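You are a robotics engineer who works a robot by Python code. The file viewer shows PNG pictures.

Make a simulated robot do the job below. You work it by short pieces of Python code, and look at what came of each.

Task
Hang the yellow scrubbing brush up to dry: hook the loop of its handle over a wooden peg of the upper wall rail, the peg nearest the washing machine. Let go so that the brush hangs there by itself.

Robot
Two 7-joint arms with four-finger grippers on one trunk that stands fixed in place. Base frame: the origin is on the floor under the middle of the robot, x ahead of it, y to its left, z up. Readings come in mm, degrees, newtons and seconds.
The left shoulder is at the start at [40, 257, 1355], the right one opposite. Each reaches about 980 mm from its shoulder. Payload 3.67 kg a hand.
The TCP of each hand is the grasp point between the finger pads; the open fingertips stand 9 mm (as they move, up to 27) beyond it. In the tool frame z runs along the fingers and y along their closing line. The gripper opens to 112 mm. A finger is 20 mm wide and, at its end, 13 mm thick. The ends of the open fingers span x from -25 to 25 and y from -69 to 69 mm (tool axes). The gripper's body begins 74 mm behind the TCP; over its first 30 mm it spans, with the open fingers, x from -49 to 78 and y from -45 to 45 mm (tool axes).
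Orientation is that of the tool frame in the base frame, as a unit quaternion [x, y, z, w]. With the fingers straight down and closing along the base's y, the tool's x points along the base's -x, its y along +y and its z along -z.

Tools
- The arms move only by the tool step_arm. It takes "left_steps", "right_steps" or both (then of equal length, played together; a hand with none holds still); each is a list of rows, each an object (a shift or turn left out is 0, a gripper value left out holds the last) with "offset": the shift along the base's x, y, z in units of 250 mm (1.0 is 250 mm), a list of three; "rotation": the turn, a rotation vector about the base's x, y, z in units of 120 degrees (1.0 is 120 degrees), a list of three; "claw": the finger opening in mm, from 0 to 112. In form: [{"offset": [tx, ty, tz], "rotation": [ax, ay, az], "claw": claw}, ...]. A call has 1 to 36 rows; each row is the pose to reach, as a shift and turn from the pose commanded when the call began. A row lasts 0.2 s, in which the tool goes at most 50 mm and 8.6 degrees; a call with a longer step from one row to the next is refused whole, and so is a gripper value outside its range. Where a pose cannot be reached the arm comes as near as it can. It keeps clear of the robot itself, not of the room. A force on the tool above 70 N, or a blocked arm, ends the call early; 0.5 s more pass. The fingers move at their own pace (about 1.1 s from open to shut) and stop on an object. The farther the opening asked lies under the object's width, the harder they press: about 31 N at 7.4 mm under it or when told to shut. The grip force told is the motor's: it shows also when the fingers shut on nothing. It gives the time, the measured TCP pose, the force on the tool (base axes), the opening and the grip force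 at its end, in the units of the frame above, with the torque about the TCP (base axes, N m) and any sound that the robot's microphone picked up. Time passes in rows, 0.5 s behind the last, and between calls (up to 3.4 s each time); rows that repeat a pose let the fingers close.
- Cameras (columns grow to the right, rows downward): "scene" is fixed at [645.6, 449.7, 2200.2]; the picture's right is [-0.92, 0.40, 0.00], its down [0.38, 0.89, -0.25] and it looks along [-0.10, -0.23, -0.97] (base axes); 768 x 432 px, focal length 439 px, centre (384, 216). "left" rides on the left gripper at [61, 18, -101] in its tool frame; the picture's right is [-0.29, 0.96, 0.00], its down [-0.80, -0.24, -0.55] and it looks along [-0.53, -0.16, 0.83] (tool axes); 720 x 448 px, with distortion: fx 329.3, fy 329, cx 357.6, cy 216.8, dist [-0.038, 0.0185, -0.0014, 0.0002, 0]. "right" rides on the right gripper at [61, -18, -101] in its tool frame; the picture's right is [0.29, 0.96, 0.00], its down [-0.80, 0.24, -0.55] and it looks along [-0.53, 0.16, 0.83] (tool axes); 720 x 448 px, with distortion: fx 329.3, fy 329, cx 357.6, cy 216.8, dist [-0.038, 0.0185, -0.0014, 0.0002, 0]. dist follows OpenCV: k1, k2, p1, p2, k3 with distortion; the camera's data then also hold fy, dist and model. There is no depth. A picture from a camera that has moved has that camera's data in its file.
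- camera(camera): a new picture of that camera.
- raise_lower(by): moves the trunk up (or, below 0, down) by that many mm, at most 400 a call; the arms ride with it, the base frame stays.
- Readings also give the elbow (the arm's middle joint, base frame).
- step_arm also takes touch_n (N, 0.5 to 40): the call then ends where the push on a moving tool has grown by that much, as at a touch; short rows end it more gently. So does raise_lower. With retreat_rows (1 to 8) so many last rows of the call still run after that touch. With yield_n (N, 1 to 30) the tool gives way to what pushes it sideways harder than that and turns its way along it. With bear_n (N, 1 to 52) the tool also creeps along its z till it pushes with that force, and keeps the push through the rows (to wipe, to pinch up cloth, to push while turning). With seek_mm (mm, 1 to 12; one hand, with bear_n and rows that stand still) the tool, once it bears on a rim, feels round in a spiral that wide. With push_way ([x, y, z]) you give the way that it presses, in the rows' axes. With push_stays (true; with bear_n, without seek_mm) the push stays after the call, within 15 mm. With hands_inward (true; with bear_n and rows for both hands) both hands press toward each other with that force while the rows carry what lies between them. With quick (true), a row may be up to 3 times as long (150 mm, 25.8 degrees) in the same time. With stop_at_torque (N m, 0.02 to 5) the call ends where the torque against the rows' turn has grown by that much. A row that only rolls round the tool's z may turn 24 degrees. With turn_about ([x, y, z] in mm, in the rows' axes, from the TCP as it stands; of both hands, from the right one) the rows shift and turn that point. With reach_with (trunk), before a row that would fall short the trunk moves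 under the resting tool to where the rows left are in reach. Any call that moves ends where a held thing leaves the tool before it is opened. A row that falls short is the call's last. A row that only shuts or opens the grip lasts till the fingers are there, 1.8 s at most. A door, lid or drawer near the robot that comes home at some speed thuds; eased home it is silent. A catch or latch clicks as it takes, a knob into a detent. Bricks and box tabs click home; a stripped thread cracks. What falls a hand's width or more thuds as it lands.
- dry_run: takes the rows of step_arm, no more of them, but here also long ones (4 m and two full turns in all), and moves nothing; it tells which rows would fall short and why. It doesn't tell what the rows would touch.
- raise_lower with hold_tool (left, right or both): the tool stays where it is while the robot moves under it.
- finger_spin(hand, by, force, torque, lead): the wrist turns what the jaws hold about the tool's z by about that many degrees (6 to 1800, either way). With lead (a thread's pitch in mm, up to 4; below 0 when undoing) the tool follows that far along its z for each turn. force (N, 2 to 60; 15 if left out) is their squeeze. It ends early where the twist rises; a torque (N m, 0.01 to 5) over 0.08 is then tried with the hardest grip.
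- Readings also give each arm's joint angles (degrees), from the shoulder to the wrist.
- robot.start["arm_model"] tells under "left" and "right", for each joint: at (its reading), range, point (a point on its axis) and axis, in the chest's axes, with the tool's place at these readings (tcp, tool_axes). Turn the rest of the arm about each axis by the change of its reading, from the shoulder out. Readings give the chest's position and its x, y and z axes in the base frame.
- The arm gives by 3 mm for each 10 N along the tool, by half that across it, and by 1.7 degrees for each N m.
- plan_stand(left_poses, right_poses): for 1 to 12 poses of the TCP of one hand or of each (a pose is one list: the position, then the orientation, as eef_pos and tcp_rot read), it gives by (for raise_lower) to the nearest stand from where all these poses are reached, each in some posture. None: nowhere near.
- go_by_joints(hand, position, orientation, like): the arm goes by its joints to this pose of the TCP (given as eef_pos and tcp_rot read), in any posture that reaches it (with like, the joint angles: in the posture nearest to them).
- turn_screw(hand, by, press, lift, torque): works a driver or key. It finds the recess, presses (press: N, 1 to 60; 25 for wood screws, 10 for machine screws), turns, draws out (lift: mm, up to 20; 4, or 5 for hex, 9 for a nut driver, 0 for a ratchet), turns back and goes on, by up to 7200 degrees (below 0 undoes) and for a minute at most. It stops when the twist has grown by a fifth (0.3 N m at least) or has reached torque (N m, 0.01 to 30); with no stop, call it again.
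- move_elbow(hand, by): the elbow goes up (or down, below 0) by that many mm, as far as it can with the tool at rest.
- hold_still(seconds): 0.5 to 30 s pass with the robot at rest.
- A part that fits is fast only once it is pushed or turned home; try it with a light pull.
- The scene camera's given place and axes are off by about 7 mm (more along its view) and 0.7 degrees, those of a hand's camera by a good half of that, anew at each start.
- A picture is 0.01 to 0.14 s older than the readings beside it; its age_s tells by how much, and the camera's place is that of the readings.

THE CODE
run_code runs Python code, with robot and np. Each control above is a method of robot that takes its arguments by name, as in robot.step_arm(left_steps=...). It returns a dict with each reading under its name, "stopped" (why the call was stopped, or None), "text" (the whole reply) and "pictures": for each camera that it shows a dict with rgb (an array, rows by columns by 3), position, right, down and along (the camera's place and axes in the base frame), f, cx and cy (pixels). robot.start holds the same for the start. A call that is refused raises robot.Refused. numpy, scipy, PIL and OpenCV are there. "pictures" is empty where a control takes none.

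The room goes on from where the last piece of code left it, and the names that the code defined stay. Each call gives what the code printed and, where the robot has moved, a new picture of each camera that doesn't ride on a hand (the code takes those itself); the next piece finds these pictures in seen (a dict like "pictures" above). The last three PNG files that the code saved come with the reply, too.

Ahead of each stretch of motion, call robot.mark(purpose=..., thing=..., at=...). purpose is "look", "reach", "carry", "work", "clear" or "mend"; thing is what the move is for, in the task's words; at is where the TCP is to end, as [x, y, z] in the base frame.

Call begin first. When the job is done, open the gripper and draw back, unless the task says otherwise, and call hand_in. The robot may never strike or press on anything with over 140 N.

Request:
begin()

```text
The code runs in /workdir/runs/start0.
t: 0.0
left_eef_pos: [387.5, 447.4, 1528.7]
left_tcp_rot: [0.0, 1.0, -0.001, -0.001]
left_wrist_force: [1.4, 0.1, 0.3]
left_ft_torque: [-0.04, -0.01, 0.03]
left_finger_gap: 111.9
left_finger_force: 0.0
left_joint angles: [9.9, 127.4, 20.4, 94.5, 133.0, -112.6, 17.1]
left_elbow: [29.6, 529.4, 1577.3]
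right_eef_pos: [347.0, 57.7, 1529.6]
right_tcp_rot: [0.0, 1.0, 0.0, -0.001]
right_wrist_force: [0.2, -0.4, 0.9]
right_ft_torque: [0.01, -0.01, 0.0]
right_finger_gap: 112.3
right_finger_force: 0.0
right_joint angles: [125.0, 11.7, -69.2, 87.3, -53.3, 115.1, -89.3]
right_elbow: [319.9, -299.0, 1561.7]
trunk travel left (down, up): [-475.0, 39.0]
chest position: [4.9, 2.5, 1354.0]
chest axes: [[1.0, 0.0, -0.0033], [0.0, 1.0, -0.002], [0.0033, 0.002, 1.0]]
at 0 s; pictures: scene
```

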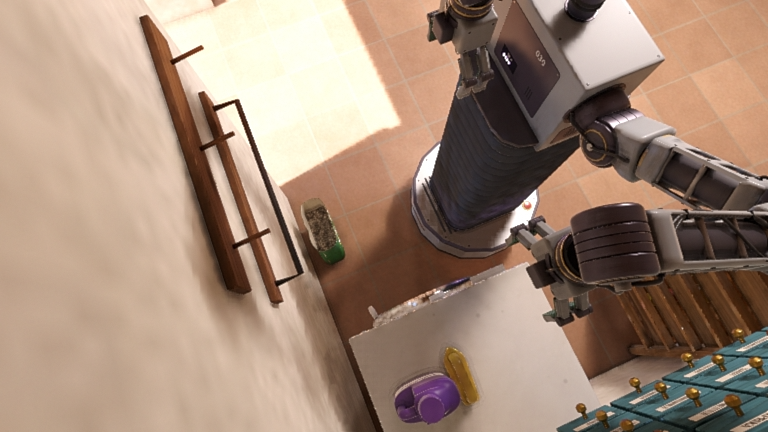

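```python
from PIL import Image
import cv2, json
print(robot.start.keys())
P={}
for c in ['scene','left','right']:
    r=robot.camera(camera=c)
    p=r['pictures'][c]; P[c]=p
    print(c,{k:v for k,v in p.items() if k!='rgb'})
    Image.fromarray(p['rgb']).resize((p['rgb'].shape[1]*2,p['rgb'].shape[0]*2),Image.LANCZOS).save(f'{c}0.png')
print(robot.start['arm_model'])
```

```text
dict_keys(['stopped', 'text', 't', 'left_eef_pos', 'left_tcp_rot', 'left_wrist_force', 'left_ft_torque', 'left_finger_gap', 'left_finger_force', 'left_joint angles', 'left_elbow', 'right_eef_pos', 'right_tcp_rot', 'right_wrist_force', 'right_ft_torque', 'right_finger_gap', 'right_finger_force', 'right_joint angles', 'right_elbow', 'trunk travel left (down, up)', 'chest position', 'chest axes', 'pictures', 'arm_model'])
scene {'position': array([ 645.6,  449.7, 2200.2]), 'right': array([-0.9179,  0.3968,  0.    ]), 'down': array([ 0.3843,  0.8889, -0.2493]), 'along': array([-0.0989, -0.2289, -0.9684]), 'f': 438.7, 'cx': 384.0, 'cy': 216.0, 'age_s': 0.093}
left {'position': array([ 326.1,  465.7, 1629.4]), 'right': array([ 0.2872,  0.9579, -0.0016]), 'down': array([ 0.7979, -0.2384,  0.5536]), 'along': array([ 0.5299, -0.1602, -0.8327]), 'f': 329.3, 'cx': 357.6, 'cy': 216.8, 'fy': 329.0, 'dist': array([-0.038 ,  0.0185, -0.0014,  0.0002,  0.    ]), 'model': 'radial', 'age_s': 0.127}
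right {'position': array([ 286.8,   40. , 1629.5]), 'right': array([-2.884e-01,  9.575e-01, -1.000e-04]), 'down': array([0.7979, 0.2403, 0.5527]), 'along': array([ 0.5293,  0.1593, -0.8334]), 'f': 329.3, 'cx': 357.6, 'cy': 216.8, 'fy': 329.0, 'dist': array([-0.038 ,  0.0185, -0.0014,  0.0002,  0.    ]), 'model': 'radial', 'age_s': 0.111}
{'left': {'at': [9.92, 127.37, 20.35, 94.48, 132.96, -112.58, 17.14], 'range': [[-66.0, 170.0], [-23.0, 147.0], [-147.0, 147.0], [2.0, 144.0], [-164.0, 164.0], [-115.0, 115.0], [-172.0, 172.0]], 'point': [[35.5, 178.4, 1.4], [35.5, 253.9, 1.5], [24.3, 337.6, 64.7], [26.4, 526.0, 226.2], [137.7, 516.1, 296.2], [376.8, 441.8, 401.7], [377.1, 442.0, 346.7]], 'axis': [[0.0, -1.0, -0.002], [0.9845, -0.0003, 0.1755], [0.1065, -0.7936, -0.5991], [0.4732, 0.5703, -0.6714], [-0.8801, 0.2733, -0.3882], [-0.2947, -0.9556, -0.0045], [-0.0057, -0.003, 1.0]], 'slides': [False, False, False, False, False, False, False], 'tcp': [378.0, 442.5, 180.2], 'tool_axes': [[-1.0, 0.0001, -0.0057], [0.0, 1.0, 0.003], [0.0057, 0.003, -1.0]]}, 'right': {'at': [125.02, 11.67, -69.18, 87.3, -53.3, 115.11, -89.34], 'range': [[-66.0, 170.0], [-23.0, 147.0], [-147.0, 147.0], [2.0, 144.0], [-164.0, 164.0], [-115.0, 115.0], [-172.0, 172.0]], 'point': [[35.5, -183.7, 0.7], [35.5, -259.2, 0.5], [119.9, -280.6, 60.0], [315.1, -301.1, 211.8], [339.4, -193.5, 284.1], [336.0, 52.1, 400.2], [336.3, 52.3, 345.2]], 'axis': [[0.0, -1.0, -0.002], [0.5766, 0.0016, -0.817], [0.8001, -0.2033, 0.5643], [-0.5977, -0.3495, 0.7215], [-0.0127, 0.904, 0.4274], [-0.9999, -0.0115, -0.0055], [0.0055, 0.0034, -1.0]], 'slides': [False, False, False, False, False, False, False], 'tcp': [337.2, 52.9, 178.7], 'tool_axes': [[-1.0, 0.0001, -0.0055], [0.0, 1.0, 0.0034], [0.0055, 0.0034, -1.0]]}}
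at 0 s; pictures: scene0.png, left0.png, right0.png
```

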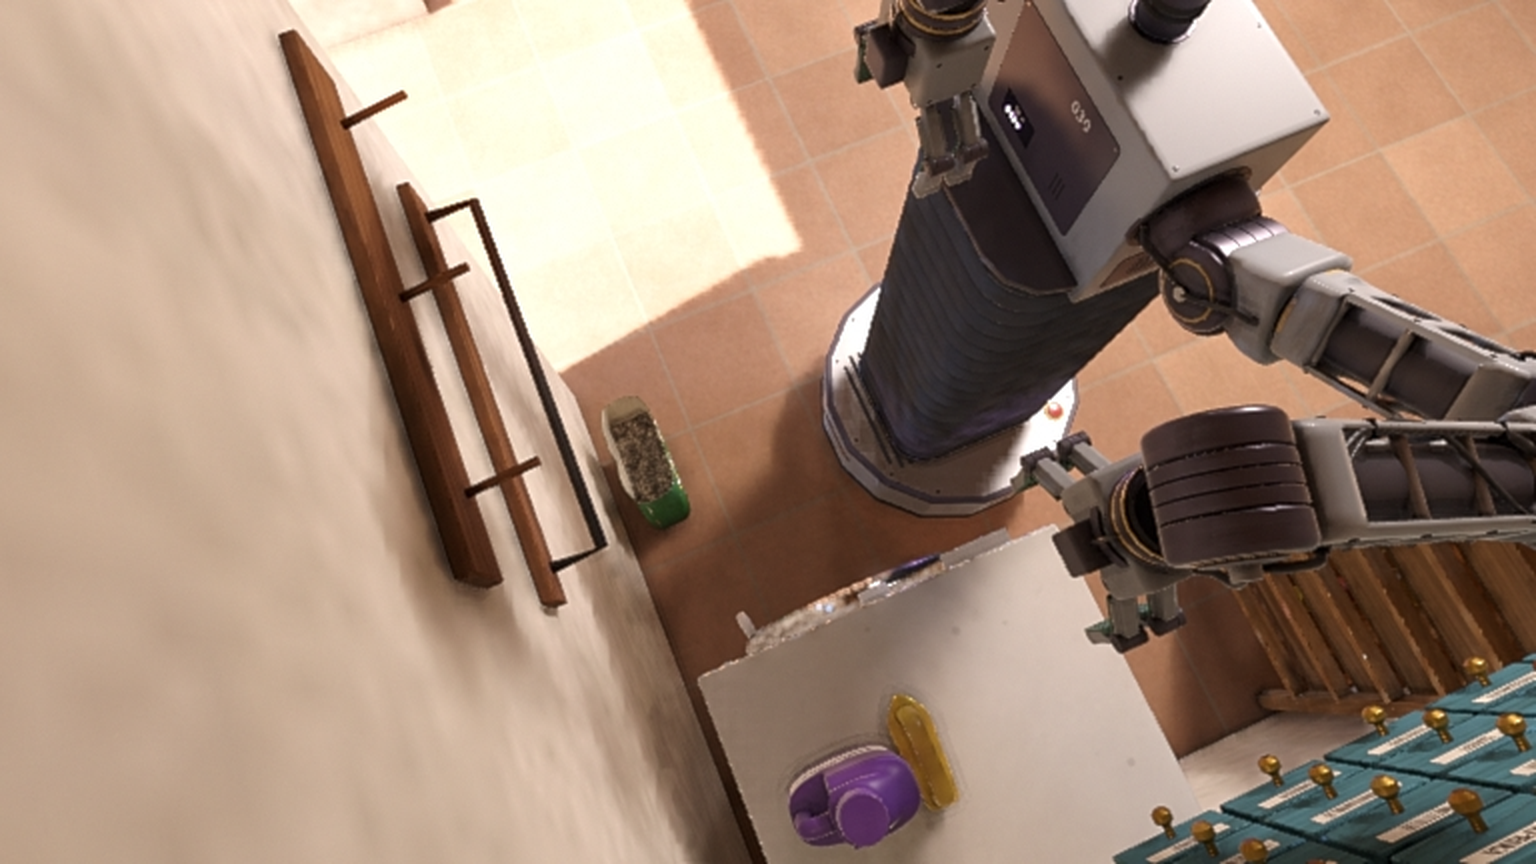

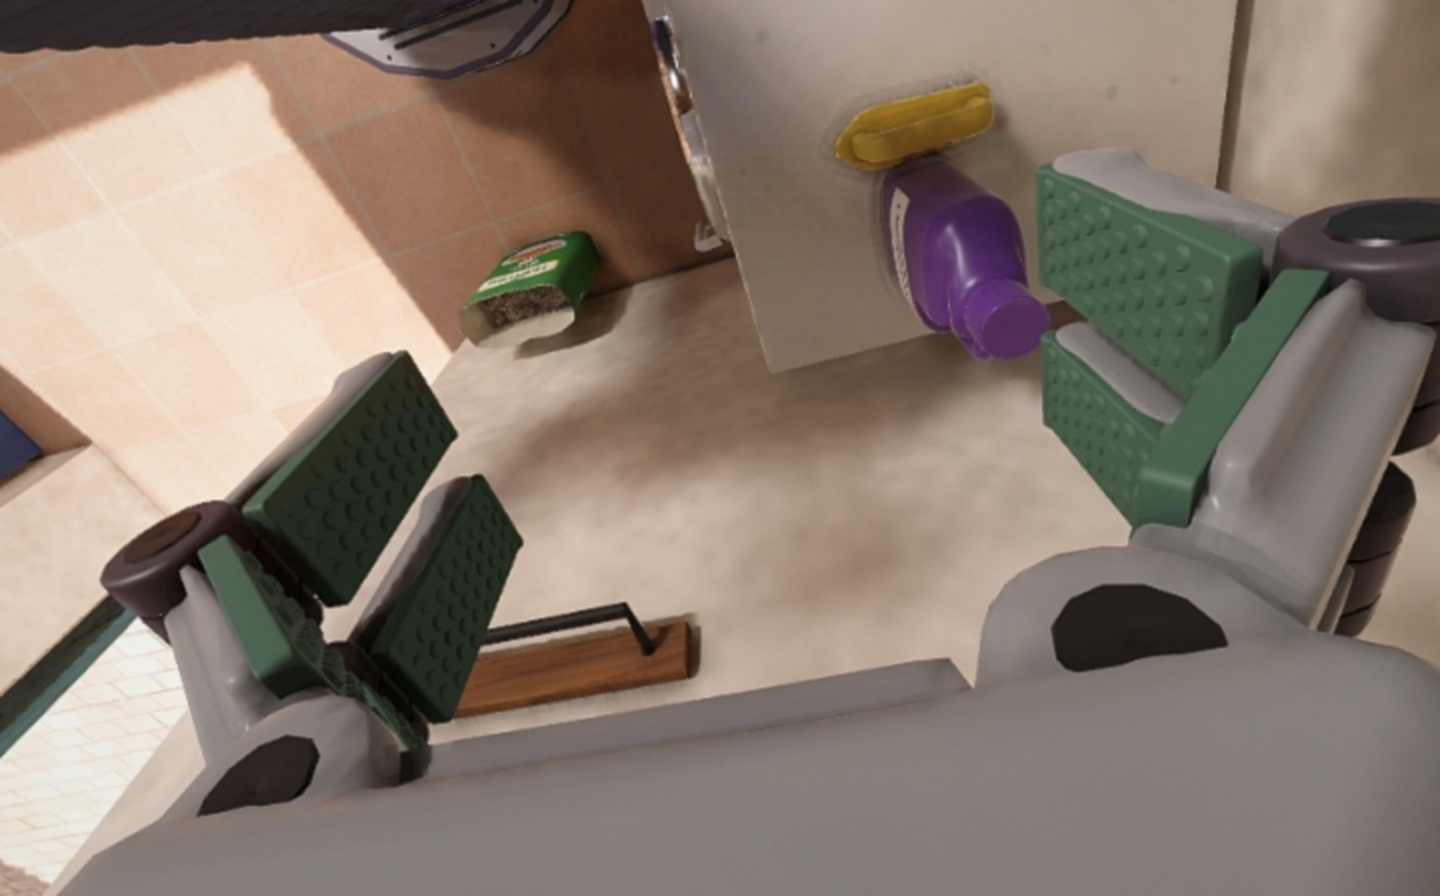

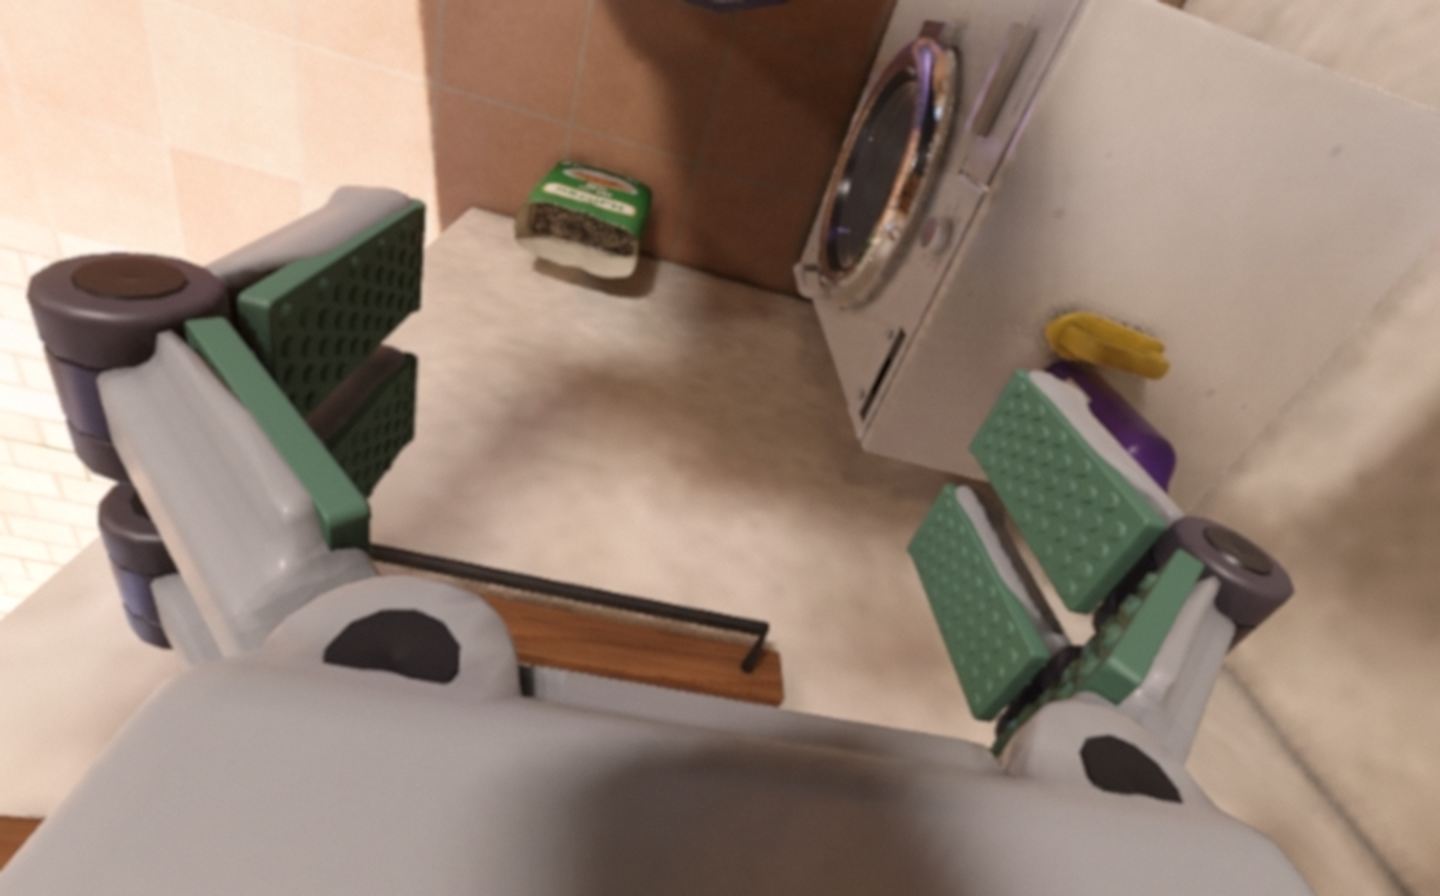

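```python
from scipy.spatial.transform import Rotation as Rot
def ray(p,u,v):
    if 'dist' in p:
        K=np.array([[p['f'],0,p['cx']],[0,p['fy'],p['cy']],[0,0,1]])
        x,y=cv2.undistortPoints(np.array([[[u,v]]],float),K,np.array(p['dist']))[0,0]
    else:
        x,y=(u-p['cx'])/p['f'],(v-p['cy'])/p['f']
    d=x*np.array(p['right'])+y*np.array(p['down'])+np.array(p['along'])
    return np.array(p['position'],float),d/np.linalg.norm(d)
def proj(p,X):
    X=np.atleast_2d(np.array(X,float))-p['position']
    c=np.stack([X@p['right'],X@p['down'],X@p['along']],1)
    if 'dist' in p:
        K=np.array([[p['f'],0,p['cx']],[0,p['fy'],p['cy']],[0,0,1]])
        return cv2.projectPoints(c,np.zeros(3),np.zeros(3),K,np.array(p['dist']))[0][:,0]
    return np.stack([p['cx']+p['f']*c[:,0]/c[:,2],p['cy']+p['f']*c[:,1]/c[:,2]],1)
def tri(obs):
    A=np.zeros((3,3));b=np.zeros(3);rs=[]
    for p,u,v in obs:
        o,d=ray(p,u,v);M=np.eye(3)-np.outer(d,d);A+=M;b+=M@o;rs.append((o,M))
    X=np.linalg.solve(A,b)
    return X.round(1),[round(float(np.linalg.norm(M@(X-o))),1) for o,M in rs]
def onplane(p,u,v,ax,val):
    o,d=ray(p,u,v);return (o+d*(val-o[ax])/d[ax]).round(1)
from PIL import ImageDraw
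def crop(p,box,s,name,pts=None,grid=10,gamma=1.0):
    x0,y0,x1,y1=box
    a=p['rgb'][y0:y1,x0:x1]
    if gamma!=1: a=(255*(a/255.)**gamma).astype(np.uint8)
    im=Image.fromarray(a).resize(((x1-x0)*s,(y1-y0)*s),Image.BICUBIC)
    d=ImageDraw.Draw(im)
    for x in range((x0//grid+1)*grid,x1,grid):
        X=(x-x0+.5)*s; d.line([X,0,X,6],fill=(0,255,255)); d.text((X-8,7),str(x),fill=(0,255,255))
    for y in range((y0//grid+1)*grid,y1,grid):
        Y=(y-y0+.5)*s; d.line([0,Y,6,Y],fill=(0,255,255)); d.text((8,Y-5),str(y),fill=(0,255,255))
    if pts is not None:
        for u,v in pts:
            X=(u-x0+.5)*s;Y=(v-y0+.5)*s
            d.ellipse([X-2,Y-2,X+2,Y+2],fill=(255,0,0))
    im.save(name)
crop(P['scene'],(380,325,510,432),8,'a.png')
crop(P['left'],(400,20,540,120),8,'b.png')
crop(P['right'],(500,130,610,210),10,'c.png')
```

```text
at 0 s; pictures: a.png, b.png, c.png
```

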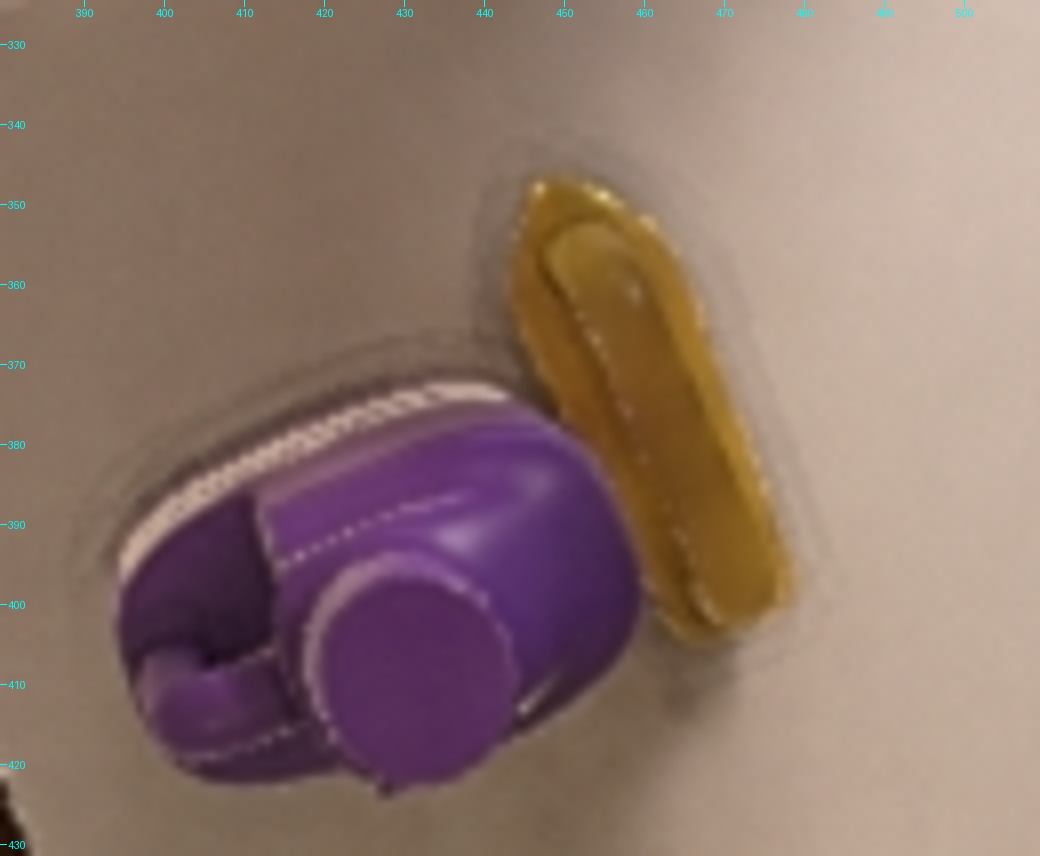

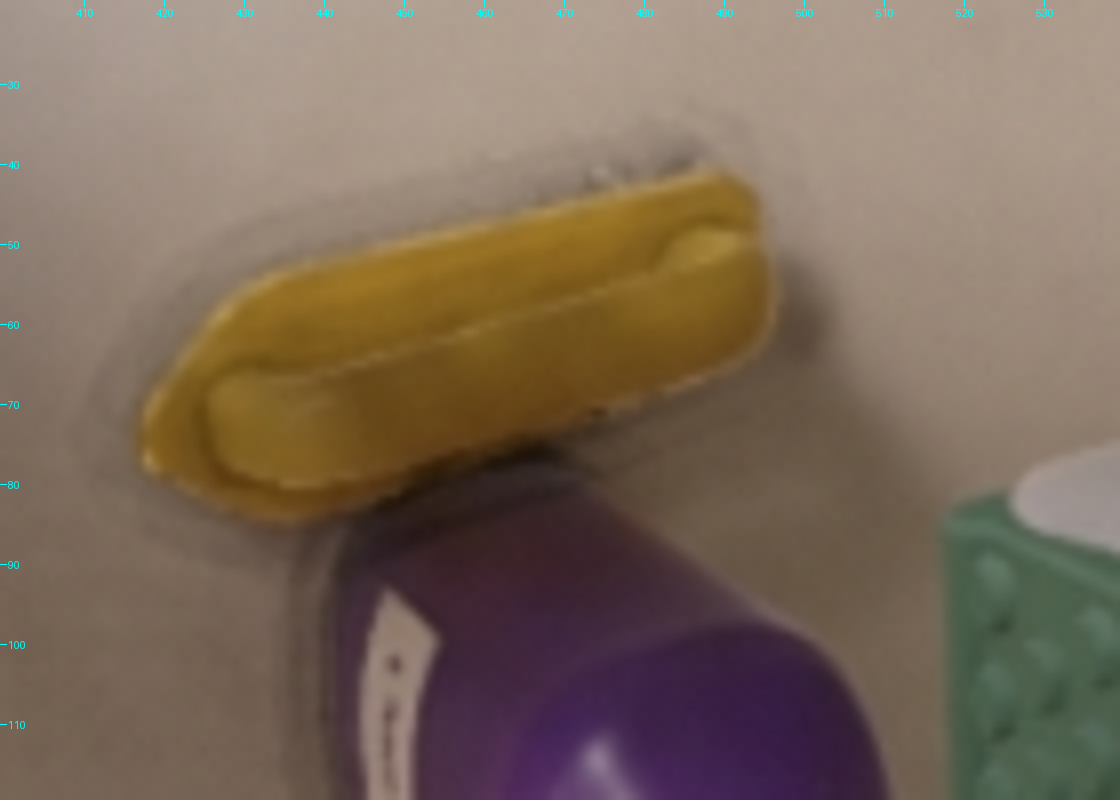

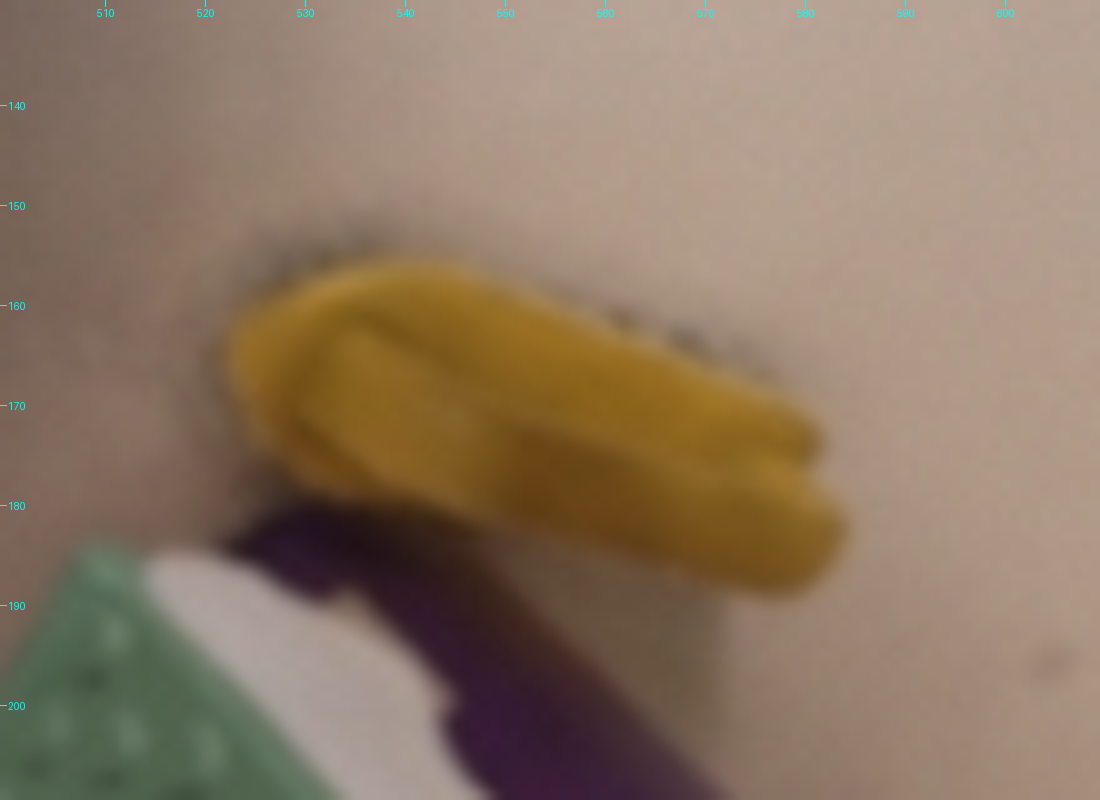

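```python
S,L,R=P['scene'],P['left'],P['right']
print('tip',tri([(S,448.5,347),(L,417,76),(R,522.5,165)]))
print('handle front foot',tri([(S,452,352.5),(L,425,71),(R,531,165)]))
print('handle back',tri([(S,473,402),(L,496,57),(R,583,185)]))
print('cap',tri([(S,431.5,409.5),(L,506.5,163.5)]))
print('machine corner',tri([(S,349.5,339.5),(L,386,186.5),(R,432,224.5)]))
print('spot',tri([(S,477.5,315.5),(L,381,18),(R,528.5,106.5)]))
print('bar corner',tri([(S,302,273),(L,313,303.5),(R,383,314)]))
print('bar foot',tri([(S,277,284),(L,324.5,325),(R,374,334)]))
crop(S,(130,0,330,170),6,'a.png')
crop(S,(180,190,330,320),8,'b.png')
```

```text
tip (array([499.1, 559.1, 848. ]), [15.6, 8.6, 8.2])
handle front foot (array([494.2, 578.5, 847.9]), [13.5, 9.0, 5.7])
handle back (array([500.1, 722.1, 875.6]), [10.4, 8.8, 1.7])
cap (array([ 618.7,  648.3, 1118.3]), [8.3, 8.3])
machine corner (array([759.6, 422.5, 824.1]), [15.4, 8.5, 7.5])
spot (array([369.7, 513.8, 804.4]), [15.2, 10.2, 6.1])
bar corner (array([ 772.2,  247. , 1190.6]), [13.5, 6.7, 7.5])
bar foot (array([ 833.2,  248.4, 1194.8]), [13.7, 6.7, 7.8])
at 0 s; pictures: a.png, b.png
```

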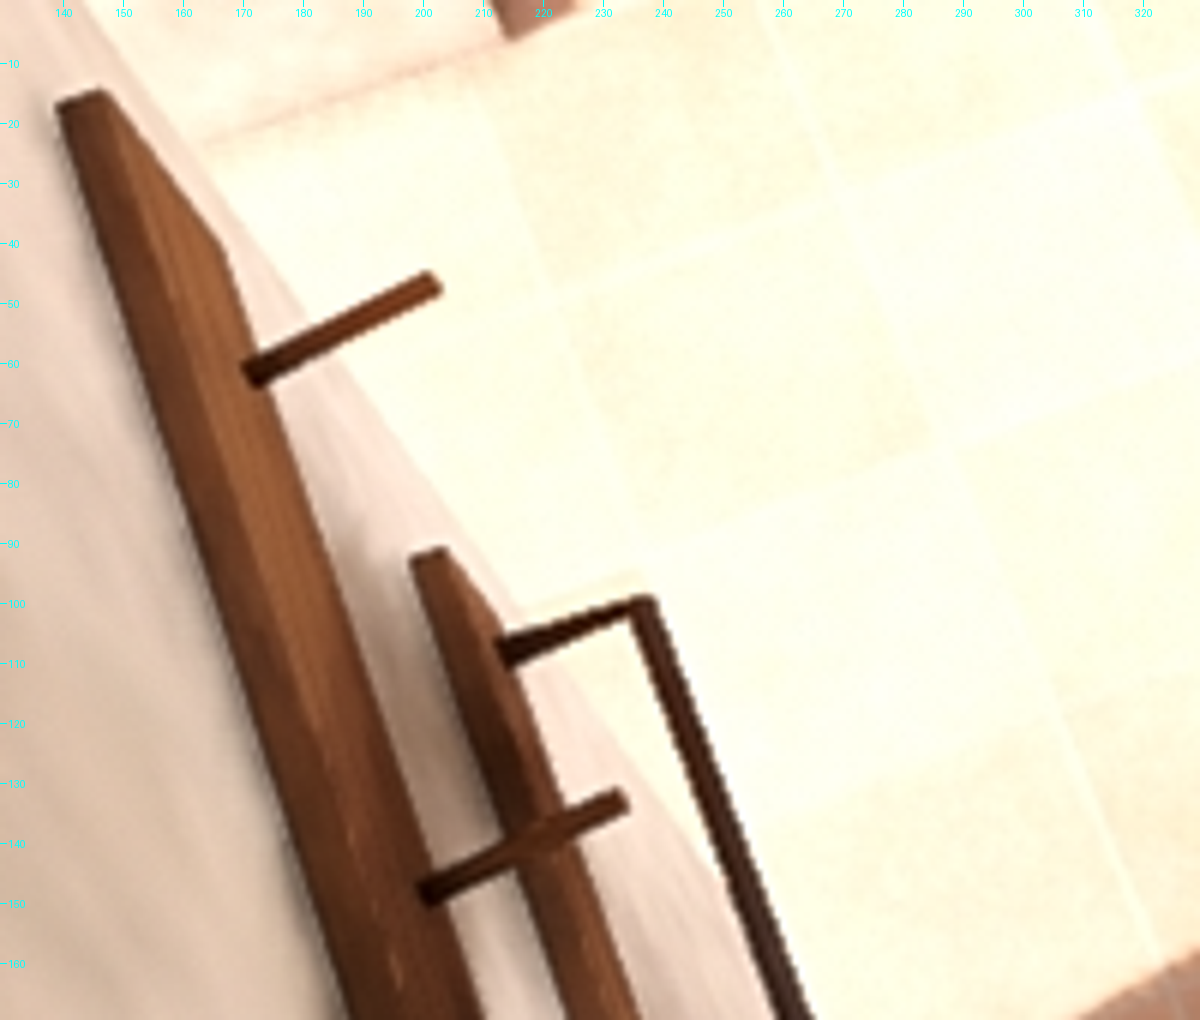

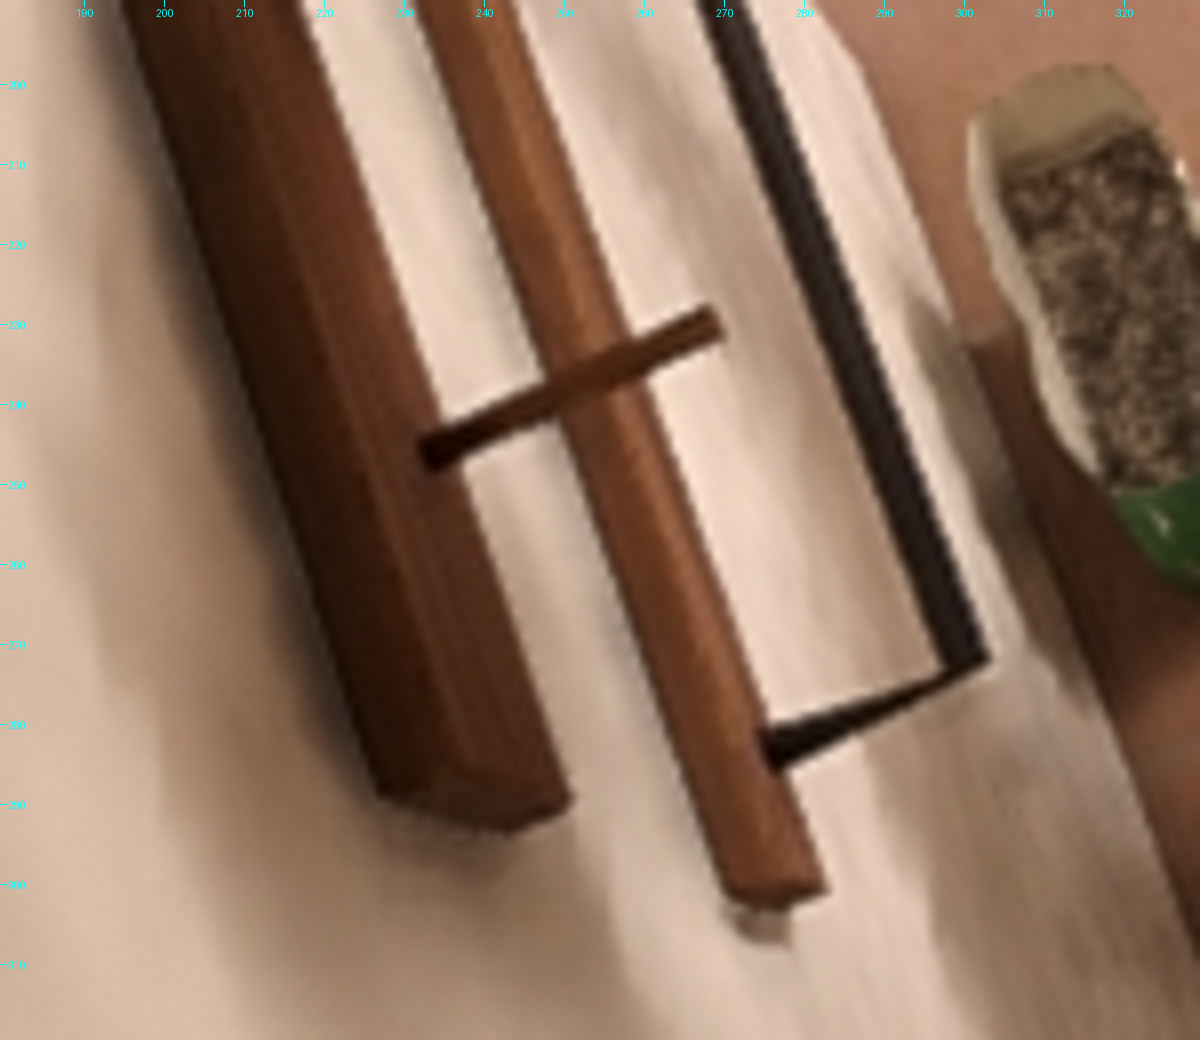

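```python
for xf in (815,825,835,845):
    print(xf,[onplane(S,u,v,0,xf) for u,v in [(233.5,246),(201,148),(172,61.5),(277,283)]])
for z in (1500,1550,1600):
    print(z,[onplane(S,u,v,2,z) for u,v in [(233.5,246),(269,229.7),(233,133),(202,46.5)]])
# wall on floor
print([onplane(S,u,v,2,0) for u,v in [(281,189),(300,232),(349,342)]])
print([onplane(R,u,v,2,0) for u,v in [(236,105),(340,130),(400,147)]])
print([onplane(L,u,v,2,0) for u,v in [(232,172),(310,145),(365,130)]])
print('machine',[onplane(S,u,v,2,822) for u,v in [(349.5,339.5),(528,262),(590,382)]])
print('machine L',[onplane(L,u,v,2,822) for u,v in [(386,186.5),(325,5),(618,5),(608,95)]])
```

```text
815 [array([ 815. ,  237. , 1511.2]), array([ 815. ,   48. , 1498.4]), array([ 815. , -144. , 1487.6]), array([ 815. ,  274.5, 1271.9])]
825 [array([ 825. ,  224.4, 1470.5]), array([ 825. ,   24.3, 1457. ]), array([ 825. , -179.1, 1445.5]), array([ 825. ,  264.2, 1217.1])]
835 [array([ 835. ,  211.9, 1429.8]), array([8.3500e+02, 6.0000e-01, 1.4156e+03]), array([ 835. , -214.1, 1403.4]), array([ 835. ,  253.9, 1162.3])]
845 [array([ 845. ,  199.3, 1389.1]), array([ 845. ,  -23.2, 1374.1]), array([ 845. , -249.2, 1361.4]), array([ 845. ,  243.5, 1107.5])]
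1500 [array([ 817.7,  233.5, 1500. ]), array([ 755.9,  230.8, 1500. ]), array([ 755.3,   44.1, 1500. ]), array([ 752.7, -142. , 1500. ])]
1550 [array([ 805.5,  249. , 1550. ]), array([ 748. ,  246.4, 1550. ]), array([ 747.5,   73.1, 1550. ]), array([ 745.1,  -99.8, 1550. ])]
1600 [array([ 793.2,  264.4, 1600. ]), array([ 740.1,  262.1, 1600. ]), array([ 739.6,  102. , 1600. ]), array([ 737.4,  -57.5, 1600. ])]
[array([ 860.2, -420.1,    0. ]), array([ 850.1, -163.6,    0. ]), array([824.8, 438.6,   0. ])]
[array([ 866.4, -405.1,    0. ]), array([842.3, 114.1,   0. ]), array([839.7, 437.1,   0. ])]
[array([ 883.7, -422.9,   -0. ]), array([862.5,  43.9,   0. ]), array([867.9, 339.8,   0. ])]
machine [array([753.7, 436.6, 822. ]), array([146.9, 442.2, 822. ]), array([147. , 830.7, 822. ])]
machine L [array([765.7, 414.9, 822. ]), array([314. , 397.2, 822. ]), array([487.8, 983.1, 822. ]), array([676.7, 984.9, 822. ])]
at 0 s; pictures: none, as the robot has not moved
```

```python
def Rq(q): return Rot.from_quat(q)
def frame(z,y):
    z=np.array(z,float);z/=np.linalg.norm(z);y=np.array(y,float);y-=z*(y@z);y/=np.linalg.norm(y)
    return Rot.from_matrix(np.stack([np.cross(y,z),y,z],1))
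def E(ax,deg): return Rot.from_euler(ax,deg,degrees=True)
cur={'p':np.array(robot.start['left_eef_pos']),'R':Rq(robot.start['left_tcp_rot'])}
def rows_to(ps,Rs,claws=None):
    out=[]
    for i,(p,Rr) in enumerate(zip(ps,Rs)):
        r={'offset':[float(v) for v in (np.array(p)-cur['p'])/250],'rotation':[float(v) for v in np.degrees((Rr*cur['R'].inv()).as_rotvec())/120]}
        if claws is not None and claws[i] is not None: r['claw']=float(claws[i])
        out.append(r)
    return out
from scipy.spatial.transform import Slerp
def seg(p1,R1,n,p0=None,R0=None,ease=True):
    p0=cur['p'] if p0 is None else np.array(p0,float);R0=cur['R'] if R0 is None else R0
    s=np.arange(1,n+1)/n
    if ease: s=0.5*s+0.5*(3*s*s-2*s**3)
    s=np.clip(s,0,1)
    sl=Slerp([0,1],Rot.concatenate([R0,R1]))
    return [p0+(np.array(p1,float)-p0)*t for t in s],[sl(t) for t in s]
for z in (1000,1100,1200,1300,1400,1500):
    X=onplane(S,558,428,2,z);print(X,proj(L,X).round(),onplane(S,768,328,2,z))
Rg=frame([np.sin(np.radians(30)),0,-np.cos(np.radians(30))],[-1,0,0])
print(Rg.as_matrix().round(2))
Rm=E('y',-30)*E('z',40)*frame([0,0,-1],[0,1,0])
pm=np.array([375,590,1060.])
ps,Rs=seg(pm,Rm,14)
p2,R2=seg([497,650,875],Rg,10,pm,Rm)
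Rh=E('x',-90)*Rg
p3,R3=seg([700,260,1420],Rh,12,[497,650,875],Rg)
print(robot.dry_run(left_steps=rows_to(ps,Rs))['text'])
print(robot.dry_run(left_steps=rows_to(ps+p2,Rs+R2))['text'])
print(robot.dry_run(left_steps=rows_to(ps+p2+p3,Rs+R2+R3))['text'])
```

```text
[ 340.   844.3 1000. ] [[611. -79.]] [-289.7  851.3 1000. ]
[ 365.5  811.5 1100. ] [[632. -59.]] [-211.7  817.9 1100. ]
[ 390.9  778.6 1200. ] [[661. -31.]] [-133.8  784.4 1200. ]
[ 416.4  745.7 1300. ] [[703.   9.]] [ -55.9  750.9 1300. ]
[ 441.9  712.8 1400. ] [[773.  72.]] [  22.   717.5 1400. ]
[ 467.3  679.9 1500. ] [[924. 192.]] [ 100.  684. 1500.]
[[ 0.   -0.87  0.5 ]
 [-1.    0.    0.  ]
 [-0.   -0.5  -0.87]]
every row is in reach
every row is in reach
every row is in reach
at 0 s; pictures: scene
```

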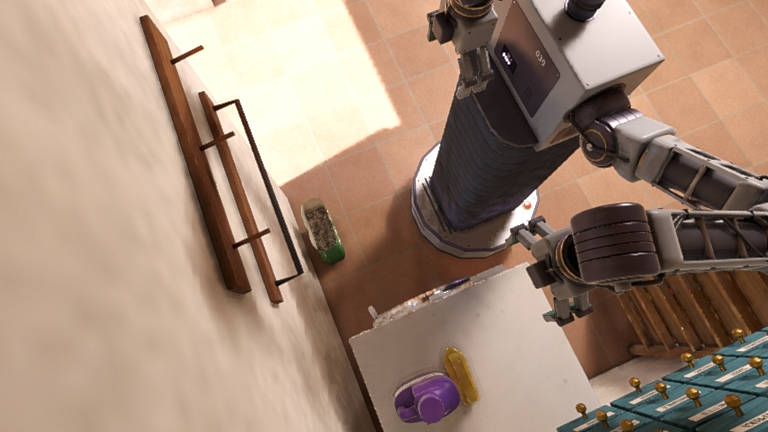

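```python
def cam_at(p,Rr):
    M=Rr.as_matrix();M0=Rq(robot.start['left_tcp_rot']).as_matrix()
    c=dict(L);c['position']=np.array(p)+M@np.array([61,18,-101.])
    for k in('right','down','along'): c[k]=M@M0.T@L[k]
    return c
Rm=E('y',-22)*E('z',50)*frame([0,0,-1],[0,1,0])
pm=np.array([395,595,1010.])
c=cam_at(pm,Rm);print(c['position'],proj(c,[[499,559,848],[500,722,875],[619,648,1118]]).round())
def show(r):
    for k in ('stopped','t','left_eef_pos','left_tcp_rot','left_wrist_force','left_ft_torque','left_finger_gap','left_finger_force','left_joint angles','left_elbow','chest position'):
        print(k,r.get(k))
    for k in r:
        if 'sound' in k: print(k,r[k])
def go(ps,Rs,claws=None,**kw):
    r=robot.step_arm(left_steps=rows_to(ps,Rs,claws),**kw)
    if r['stopped'] is None: cur['p']=np.array(ps[-1],float);cur['R']=Rs[-1]
    else: cur['p']=np.array(r['left_eef_pos']);cur['R']=Rq(r['left_tcp_rot'])
    show(r);return r
def snap(name,c='left',s=2):
    r=robot.camera(camera=c);p=r['pictures'][c];P[name]=p
    Image.fromarray(p['rgb']).resize((p['rgb'].shape[1]*s,p['rgb'].shape[0]*s),Image.LANCZOS).save(name+'.png');return p
ps,Rs=seg(pm,Rm,16)
print(robot.dry_run(left_steps=rows_to(ps,Rs))['text'])
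robot.mark(purpose='reach',thing='yellow scrubbing brush',at=[float(v) for v in pm])
r=go(ps,Rs,list(np.linspace(108,70,16)))
L1=snap('L1')
```

```text
[ 308.02506144  559.84146594 1083.79185284] [[300. 101.]
 [441. 213.]
 [233. 492.]]
every row is in reach
stopped None
t 4.4
left_eef_pos [393.8, 594.6, 1011.4]
left_tcp_rot [-0.413, 0.89, -0.082, 0.173]
left_wrist_force [0.6, -0.1, -0.5]
left_ft_torque [-0.01, 0.0, -0.01]
left_finger_gap 69.5
left_finger_force 0.0
left_joint angles [35.2, 114.3, -69.6, 117.1, 91.3, -31.4, 57.9]
left_elbow [-19.4, 587.5, 1459.4]
chest position [4.8, 3.0, 1354.6]
at 4 s; pictures: scene, L1.png
```

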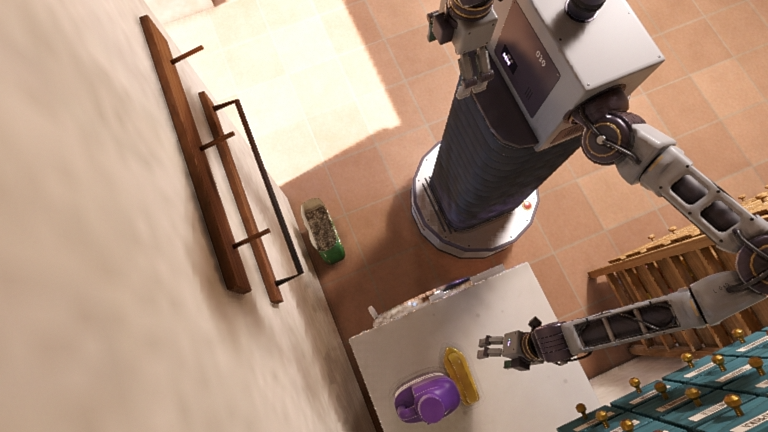

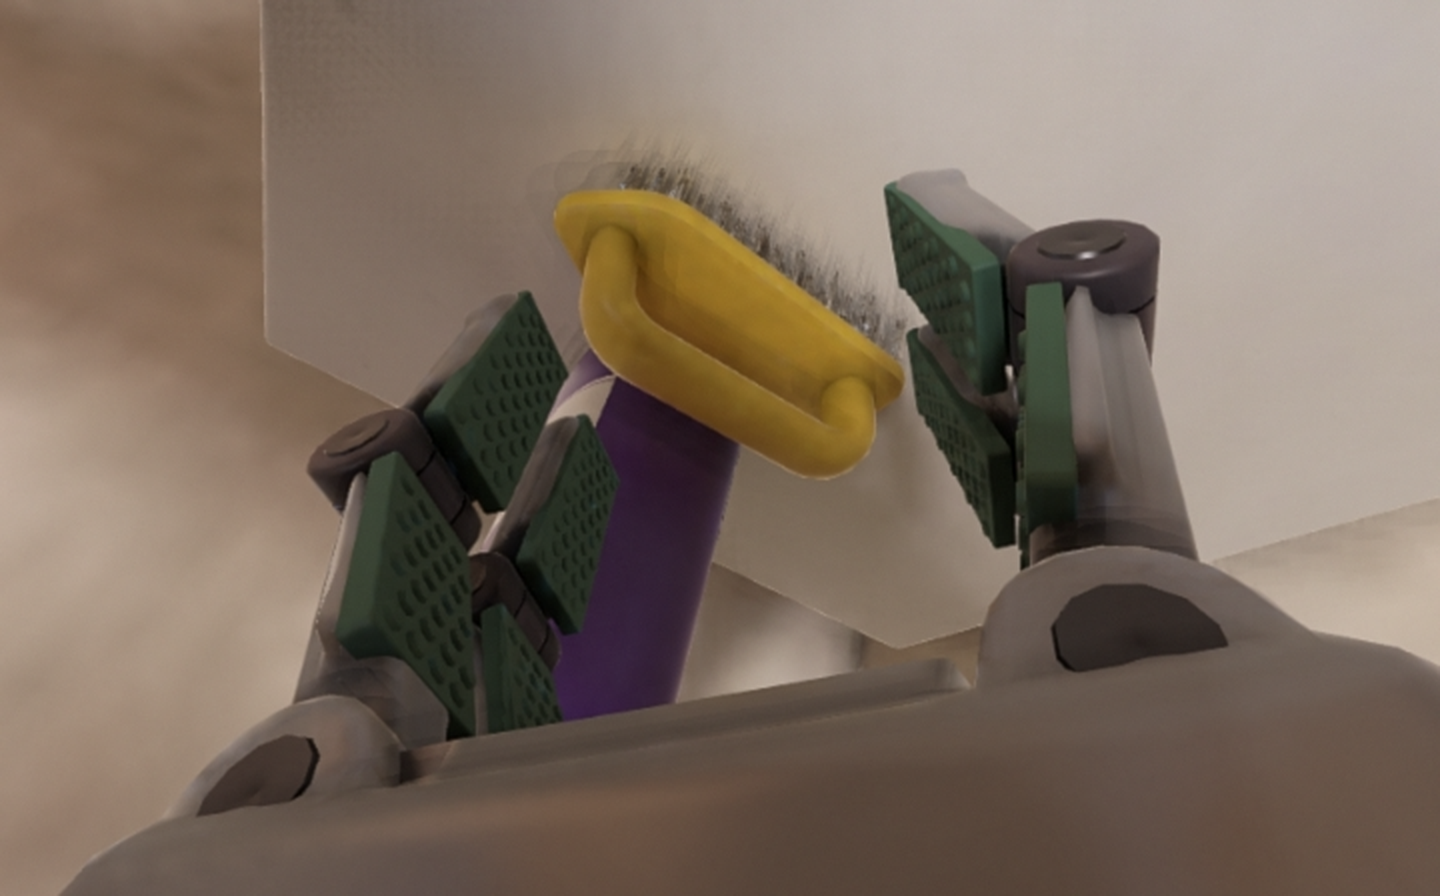

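```python
S1=seen['scene']
crop(L1,(260,55,470,255),5,'a.png',gamma=0.9)
crop(S1,(430,290,610,420),6,'b.png')
print({k:v for k,v in L1.items() if k!='rgb'})
```

```text
{'position': array([ 303.9,  561.6, 1084.7]), 'right': array([-0.5046,  0.8383, -0.2068]), 'down': array([0.4394, 0.4555, 0.7743]), 'along': array([ 0.7432,  0.2997, -0.5982]), 'f': 329.3, 'cx': 357.6, 'cy': 216.8, 'fy': 329.0, 'dist': array([-0.038 ,  0.0185, -0.0014,  0.0002,  0.    ]), 'model': 'radial', 'age_s': 0.119}
at 4 s; pictures: a.png, b.png
```

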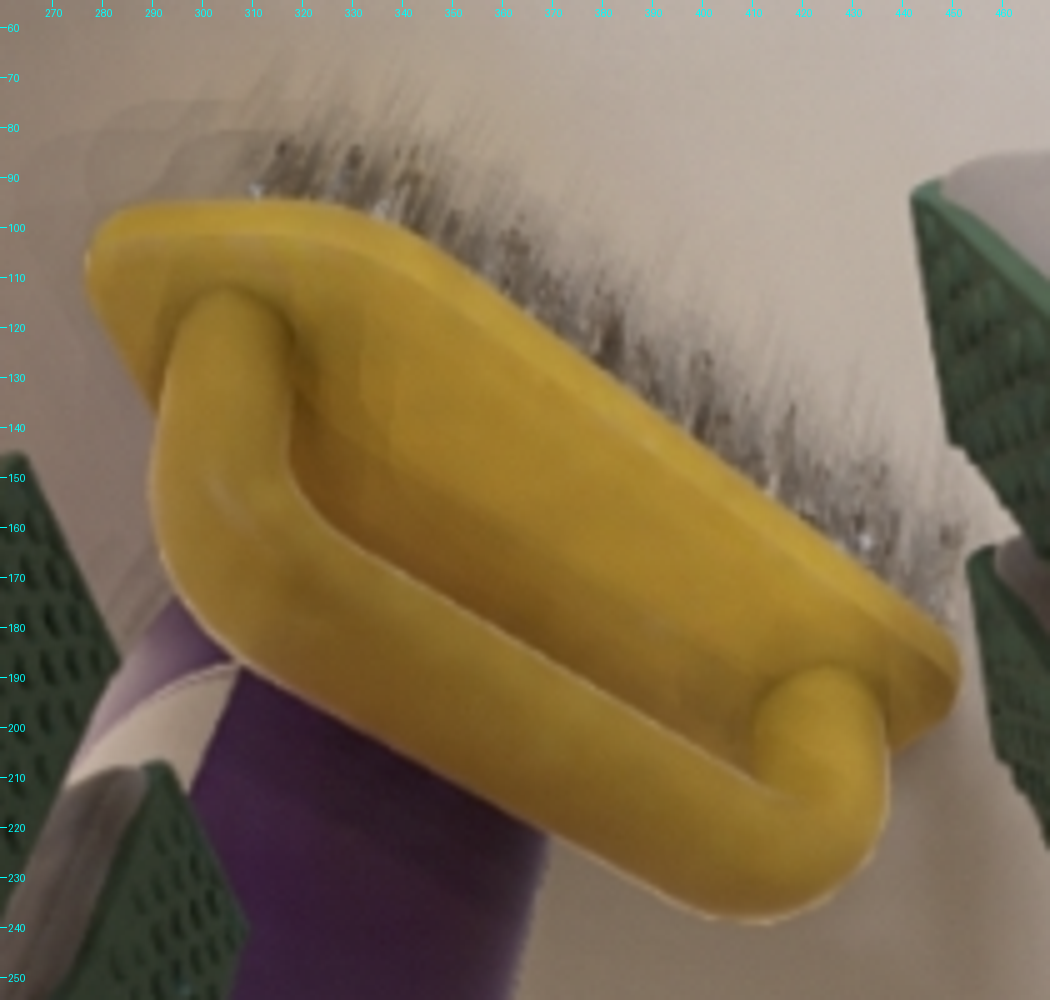

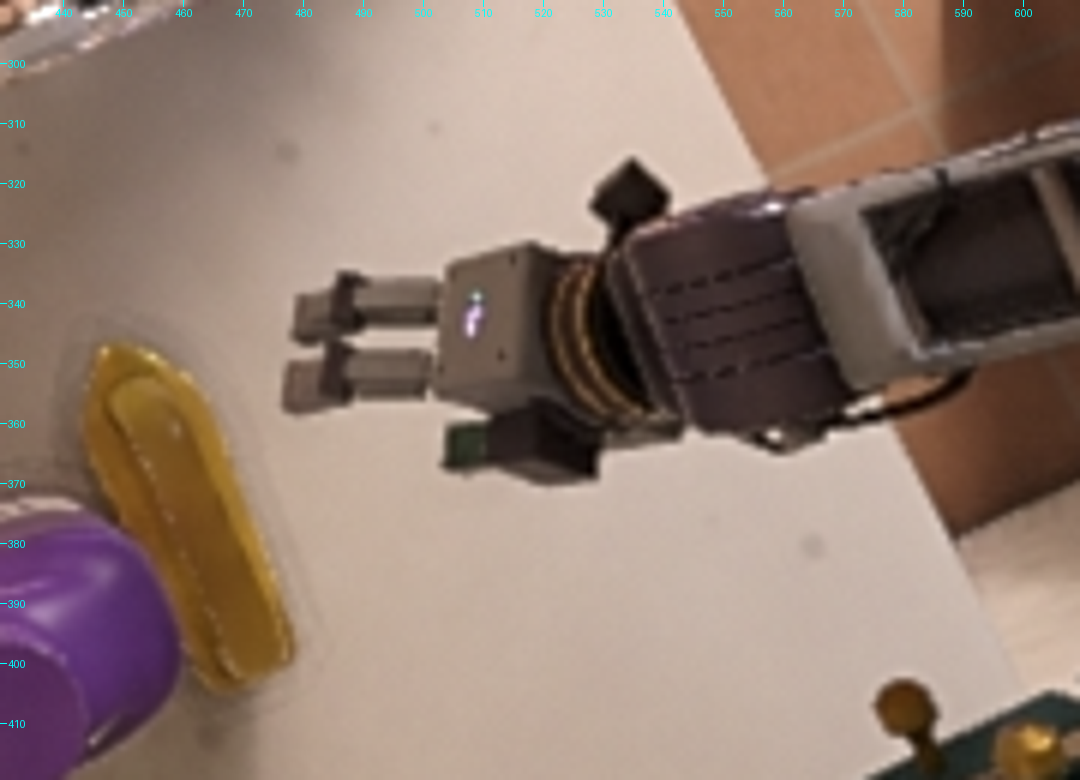

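```python
def multi(items,name,s=10,h=16):
    W=2*h*s;n=len(items);cols=min(n,4);rows=(n+cols-1)//cols
    im=Image.new('RGB',(cols*W,rows*W))
    for i,(p,u,v) in enumerate(items):
        M=np.array([[1/s,0,u-h+0.5/s],[0,1/s,v-h+0.5/s]])
        a=cv2.warpAffine(p['rgb'],M,(W,W),flags=cv2.INTER_CUBIC|cv2.WARP_INVERSE_MAP)
        a=a.astype(float);lo,hi=np.percentile(a,0.5),np.percentile(a,99.5);a=np.clip((a-lo)/(hi-lo+1)*255,0,255).astype(np.uint8)
        t=Image.fromarray(a);d=ImageDraw.Draw(t);c=W/2
        d.line([c-12,c,c-3,c],fill=(0,255,255));d.line([c+3,c,c+12,c],fill=(0,255,255));d.line([c,c-12,c,c-3],fill=(0,255,255));d.line([c,c+3,c,c+12],fill=(0,255,255))
        d.text((3,3),f'{i}: {u:.1f},{v:.1f}',fill=(0,255,0))
        im.paste(t,((i%cols)*W,(i//cols)*W))
    im.save(name)
multi([(S,349.5,339.5),(L,386,186.5),(R,432,224.5),(L1,133.5,171.5),
 (S,477.5,315),(L,381,18),(R,528.5,106.5),(L1,449,323.5),
 (S,302,272),(L,313,303.5),(R,383,314),(L,555.5,45.5),
 (S,276,283),(L,324.5,325),(R,374,334),(R,605,196)],'a.png')
print(proj(S,L1['position']),proj(S,r['left_eef_pos']))
```

```text
[[528.31405835 315.25158948]] [[494.78087896 342.04911181]]
at 4 s; pictures: a.png
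```

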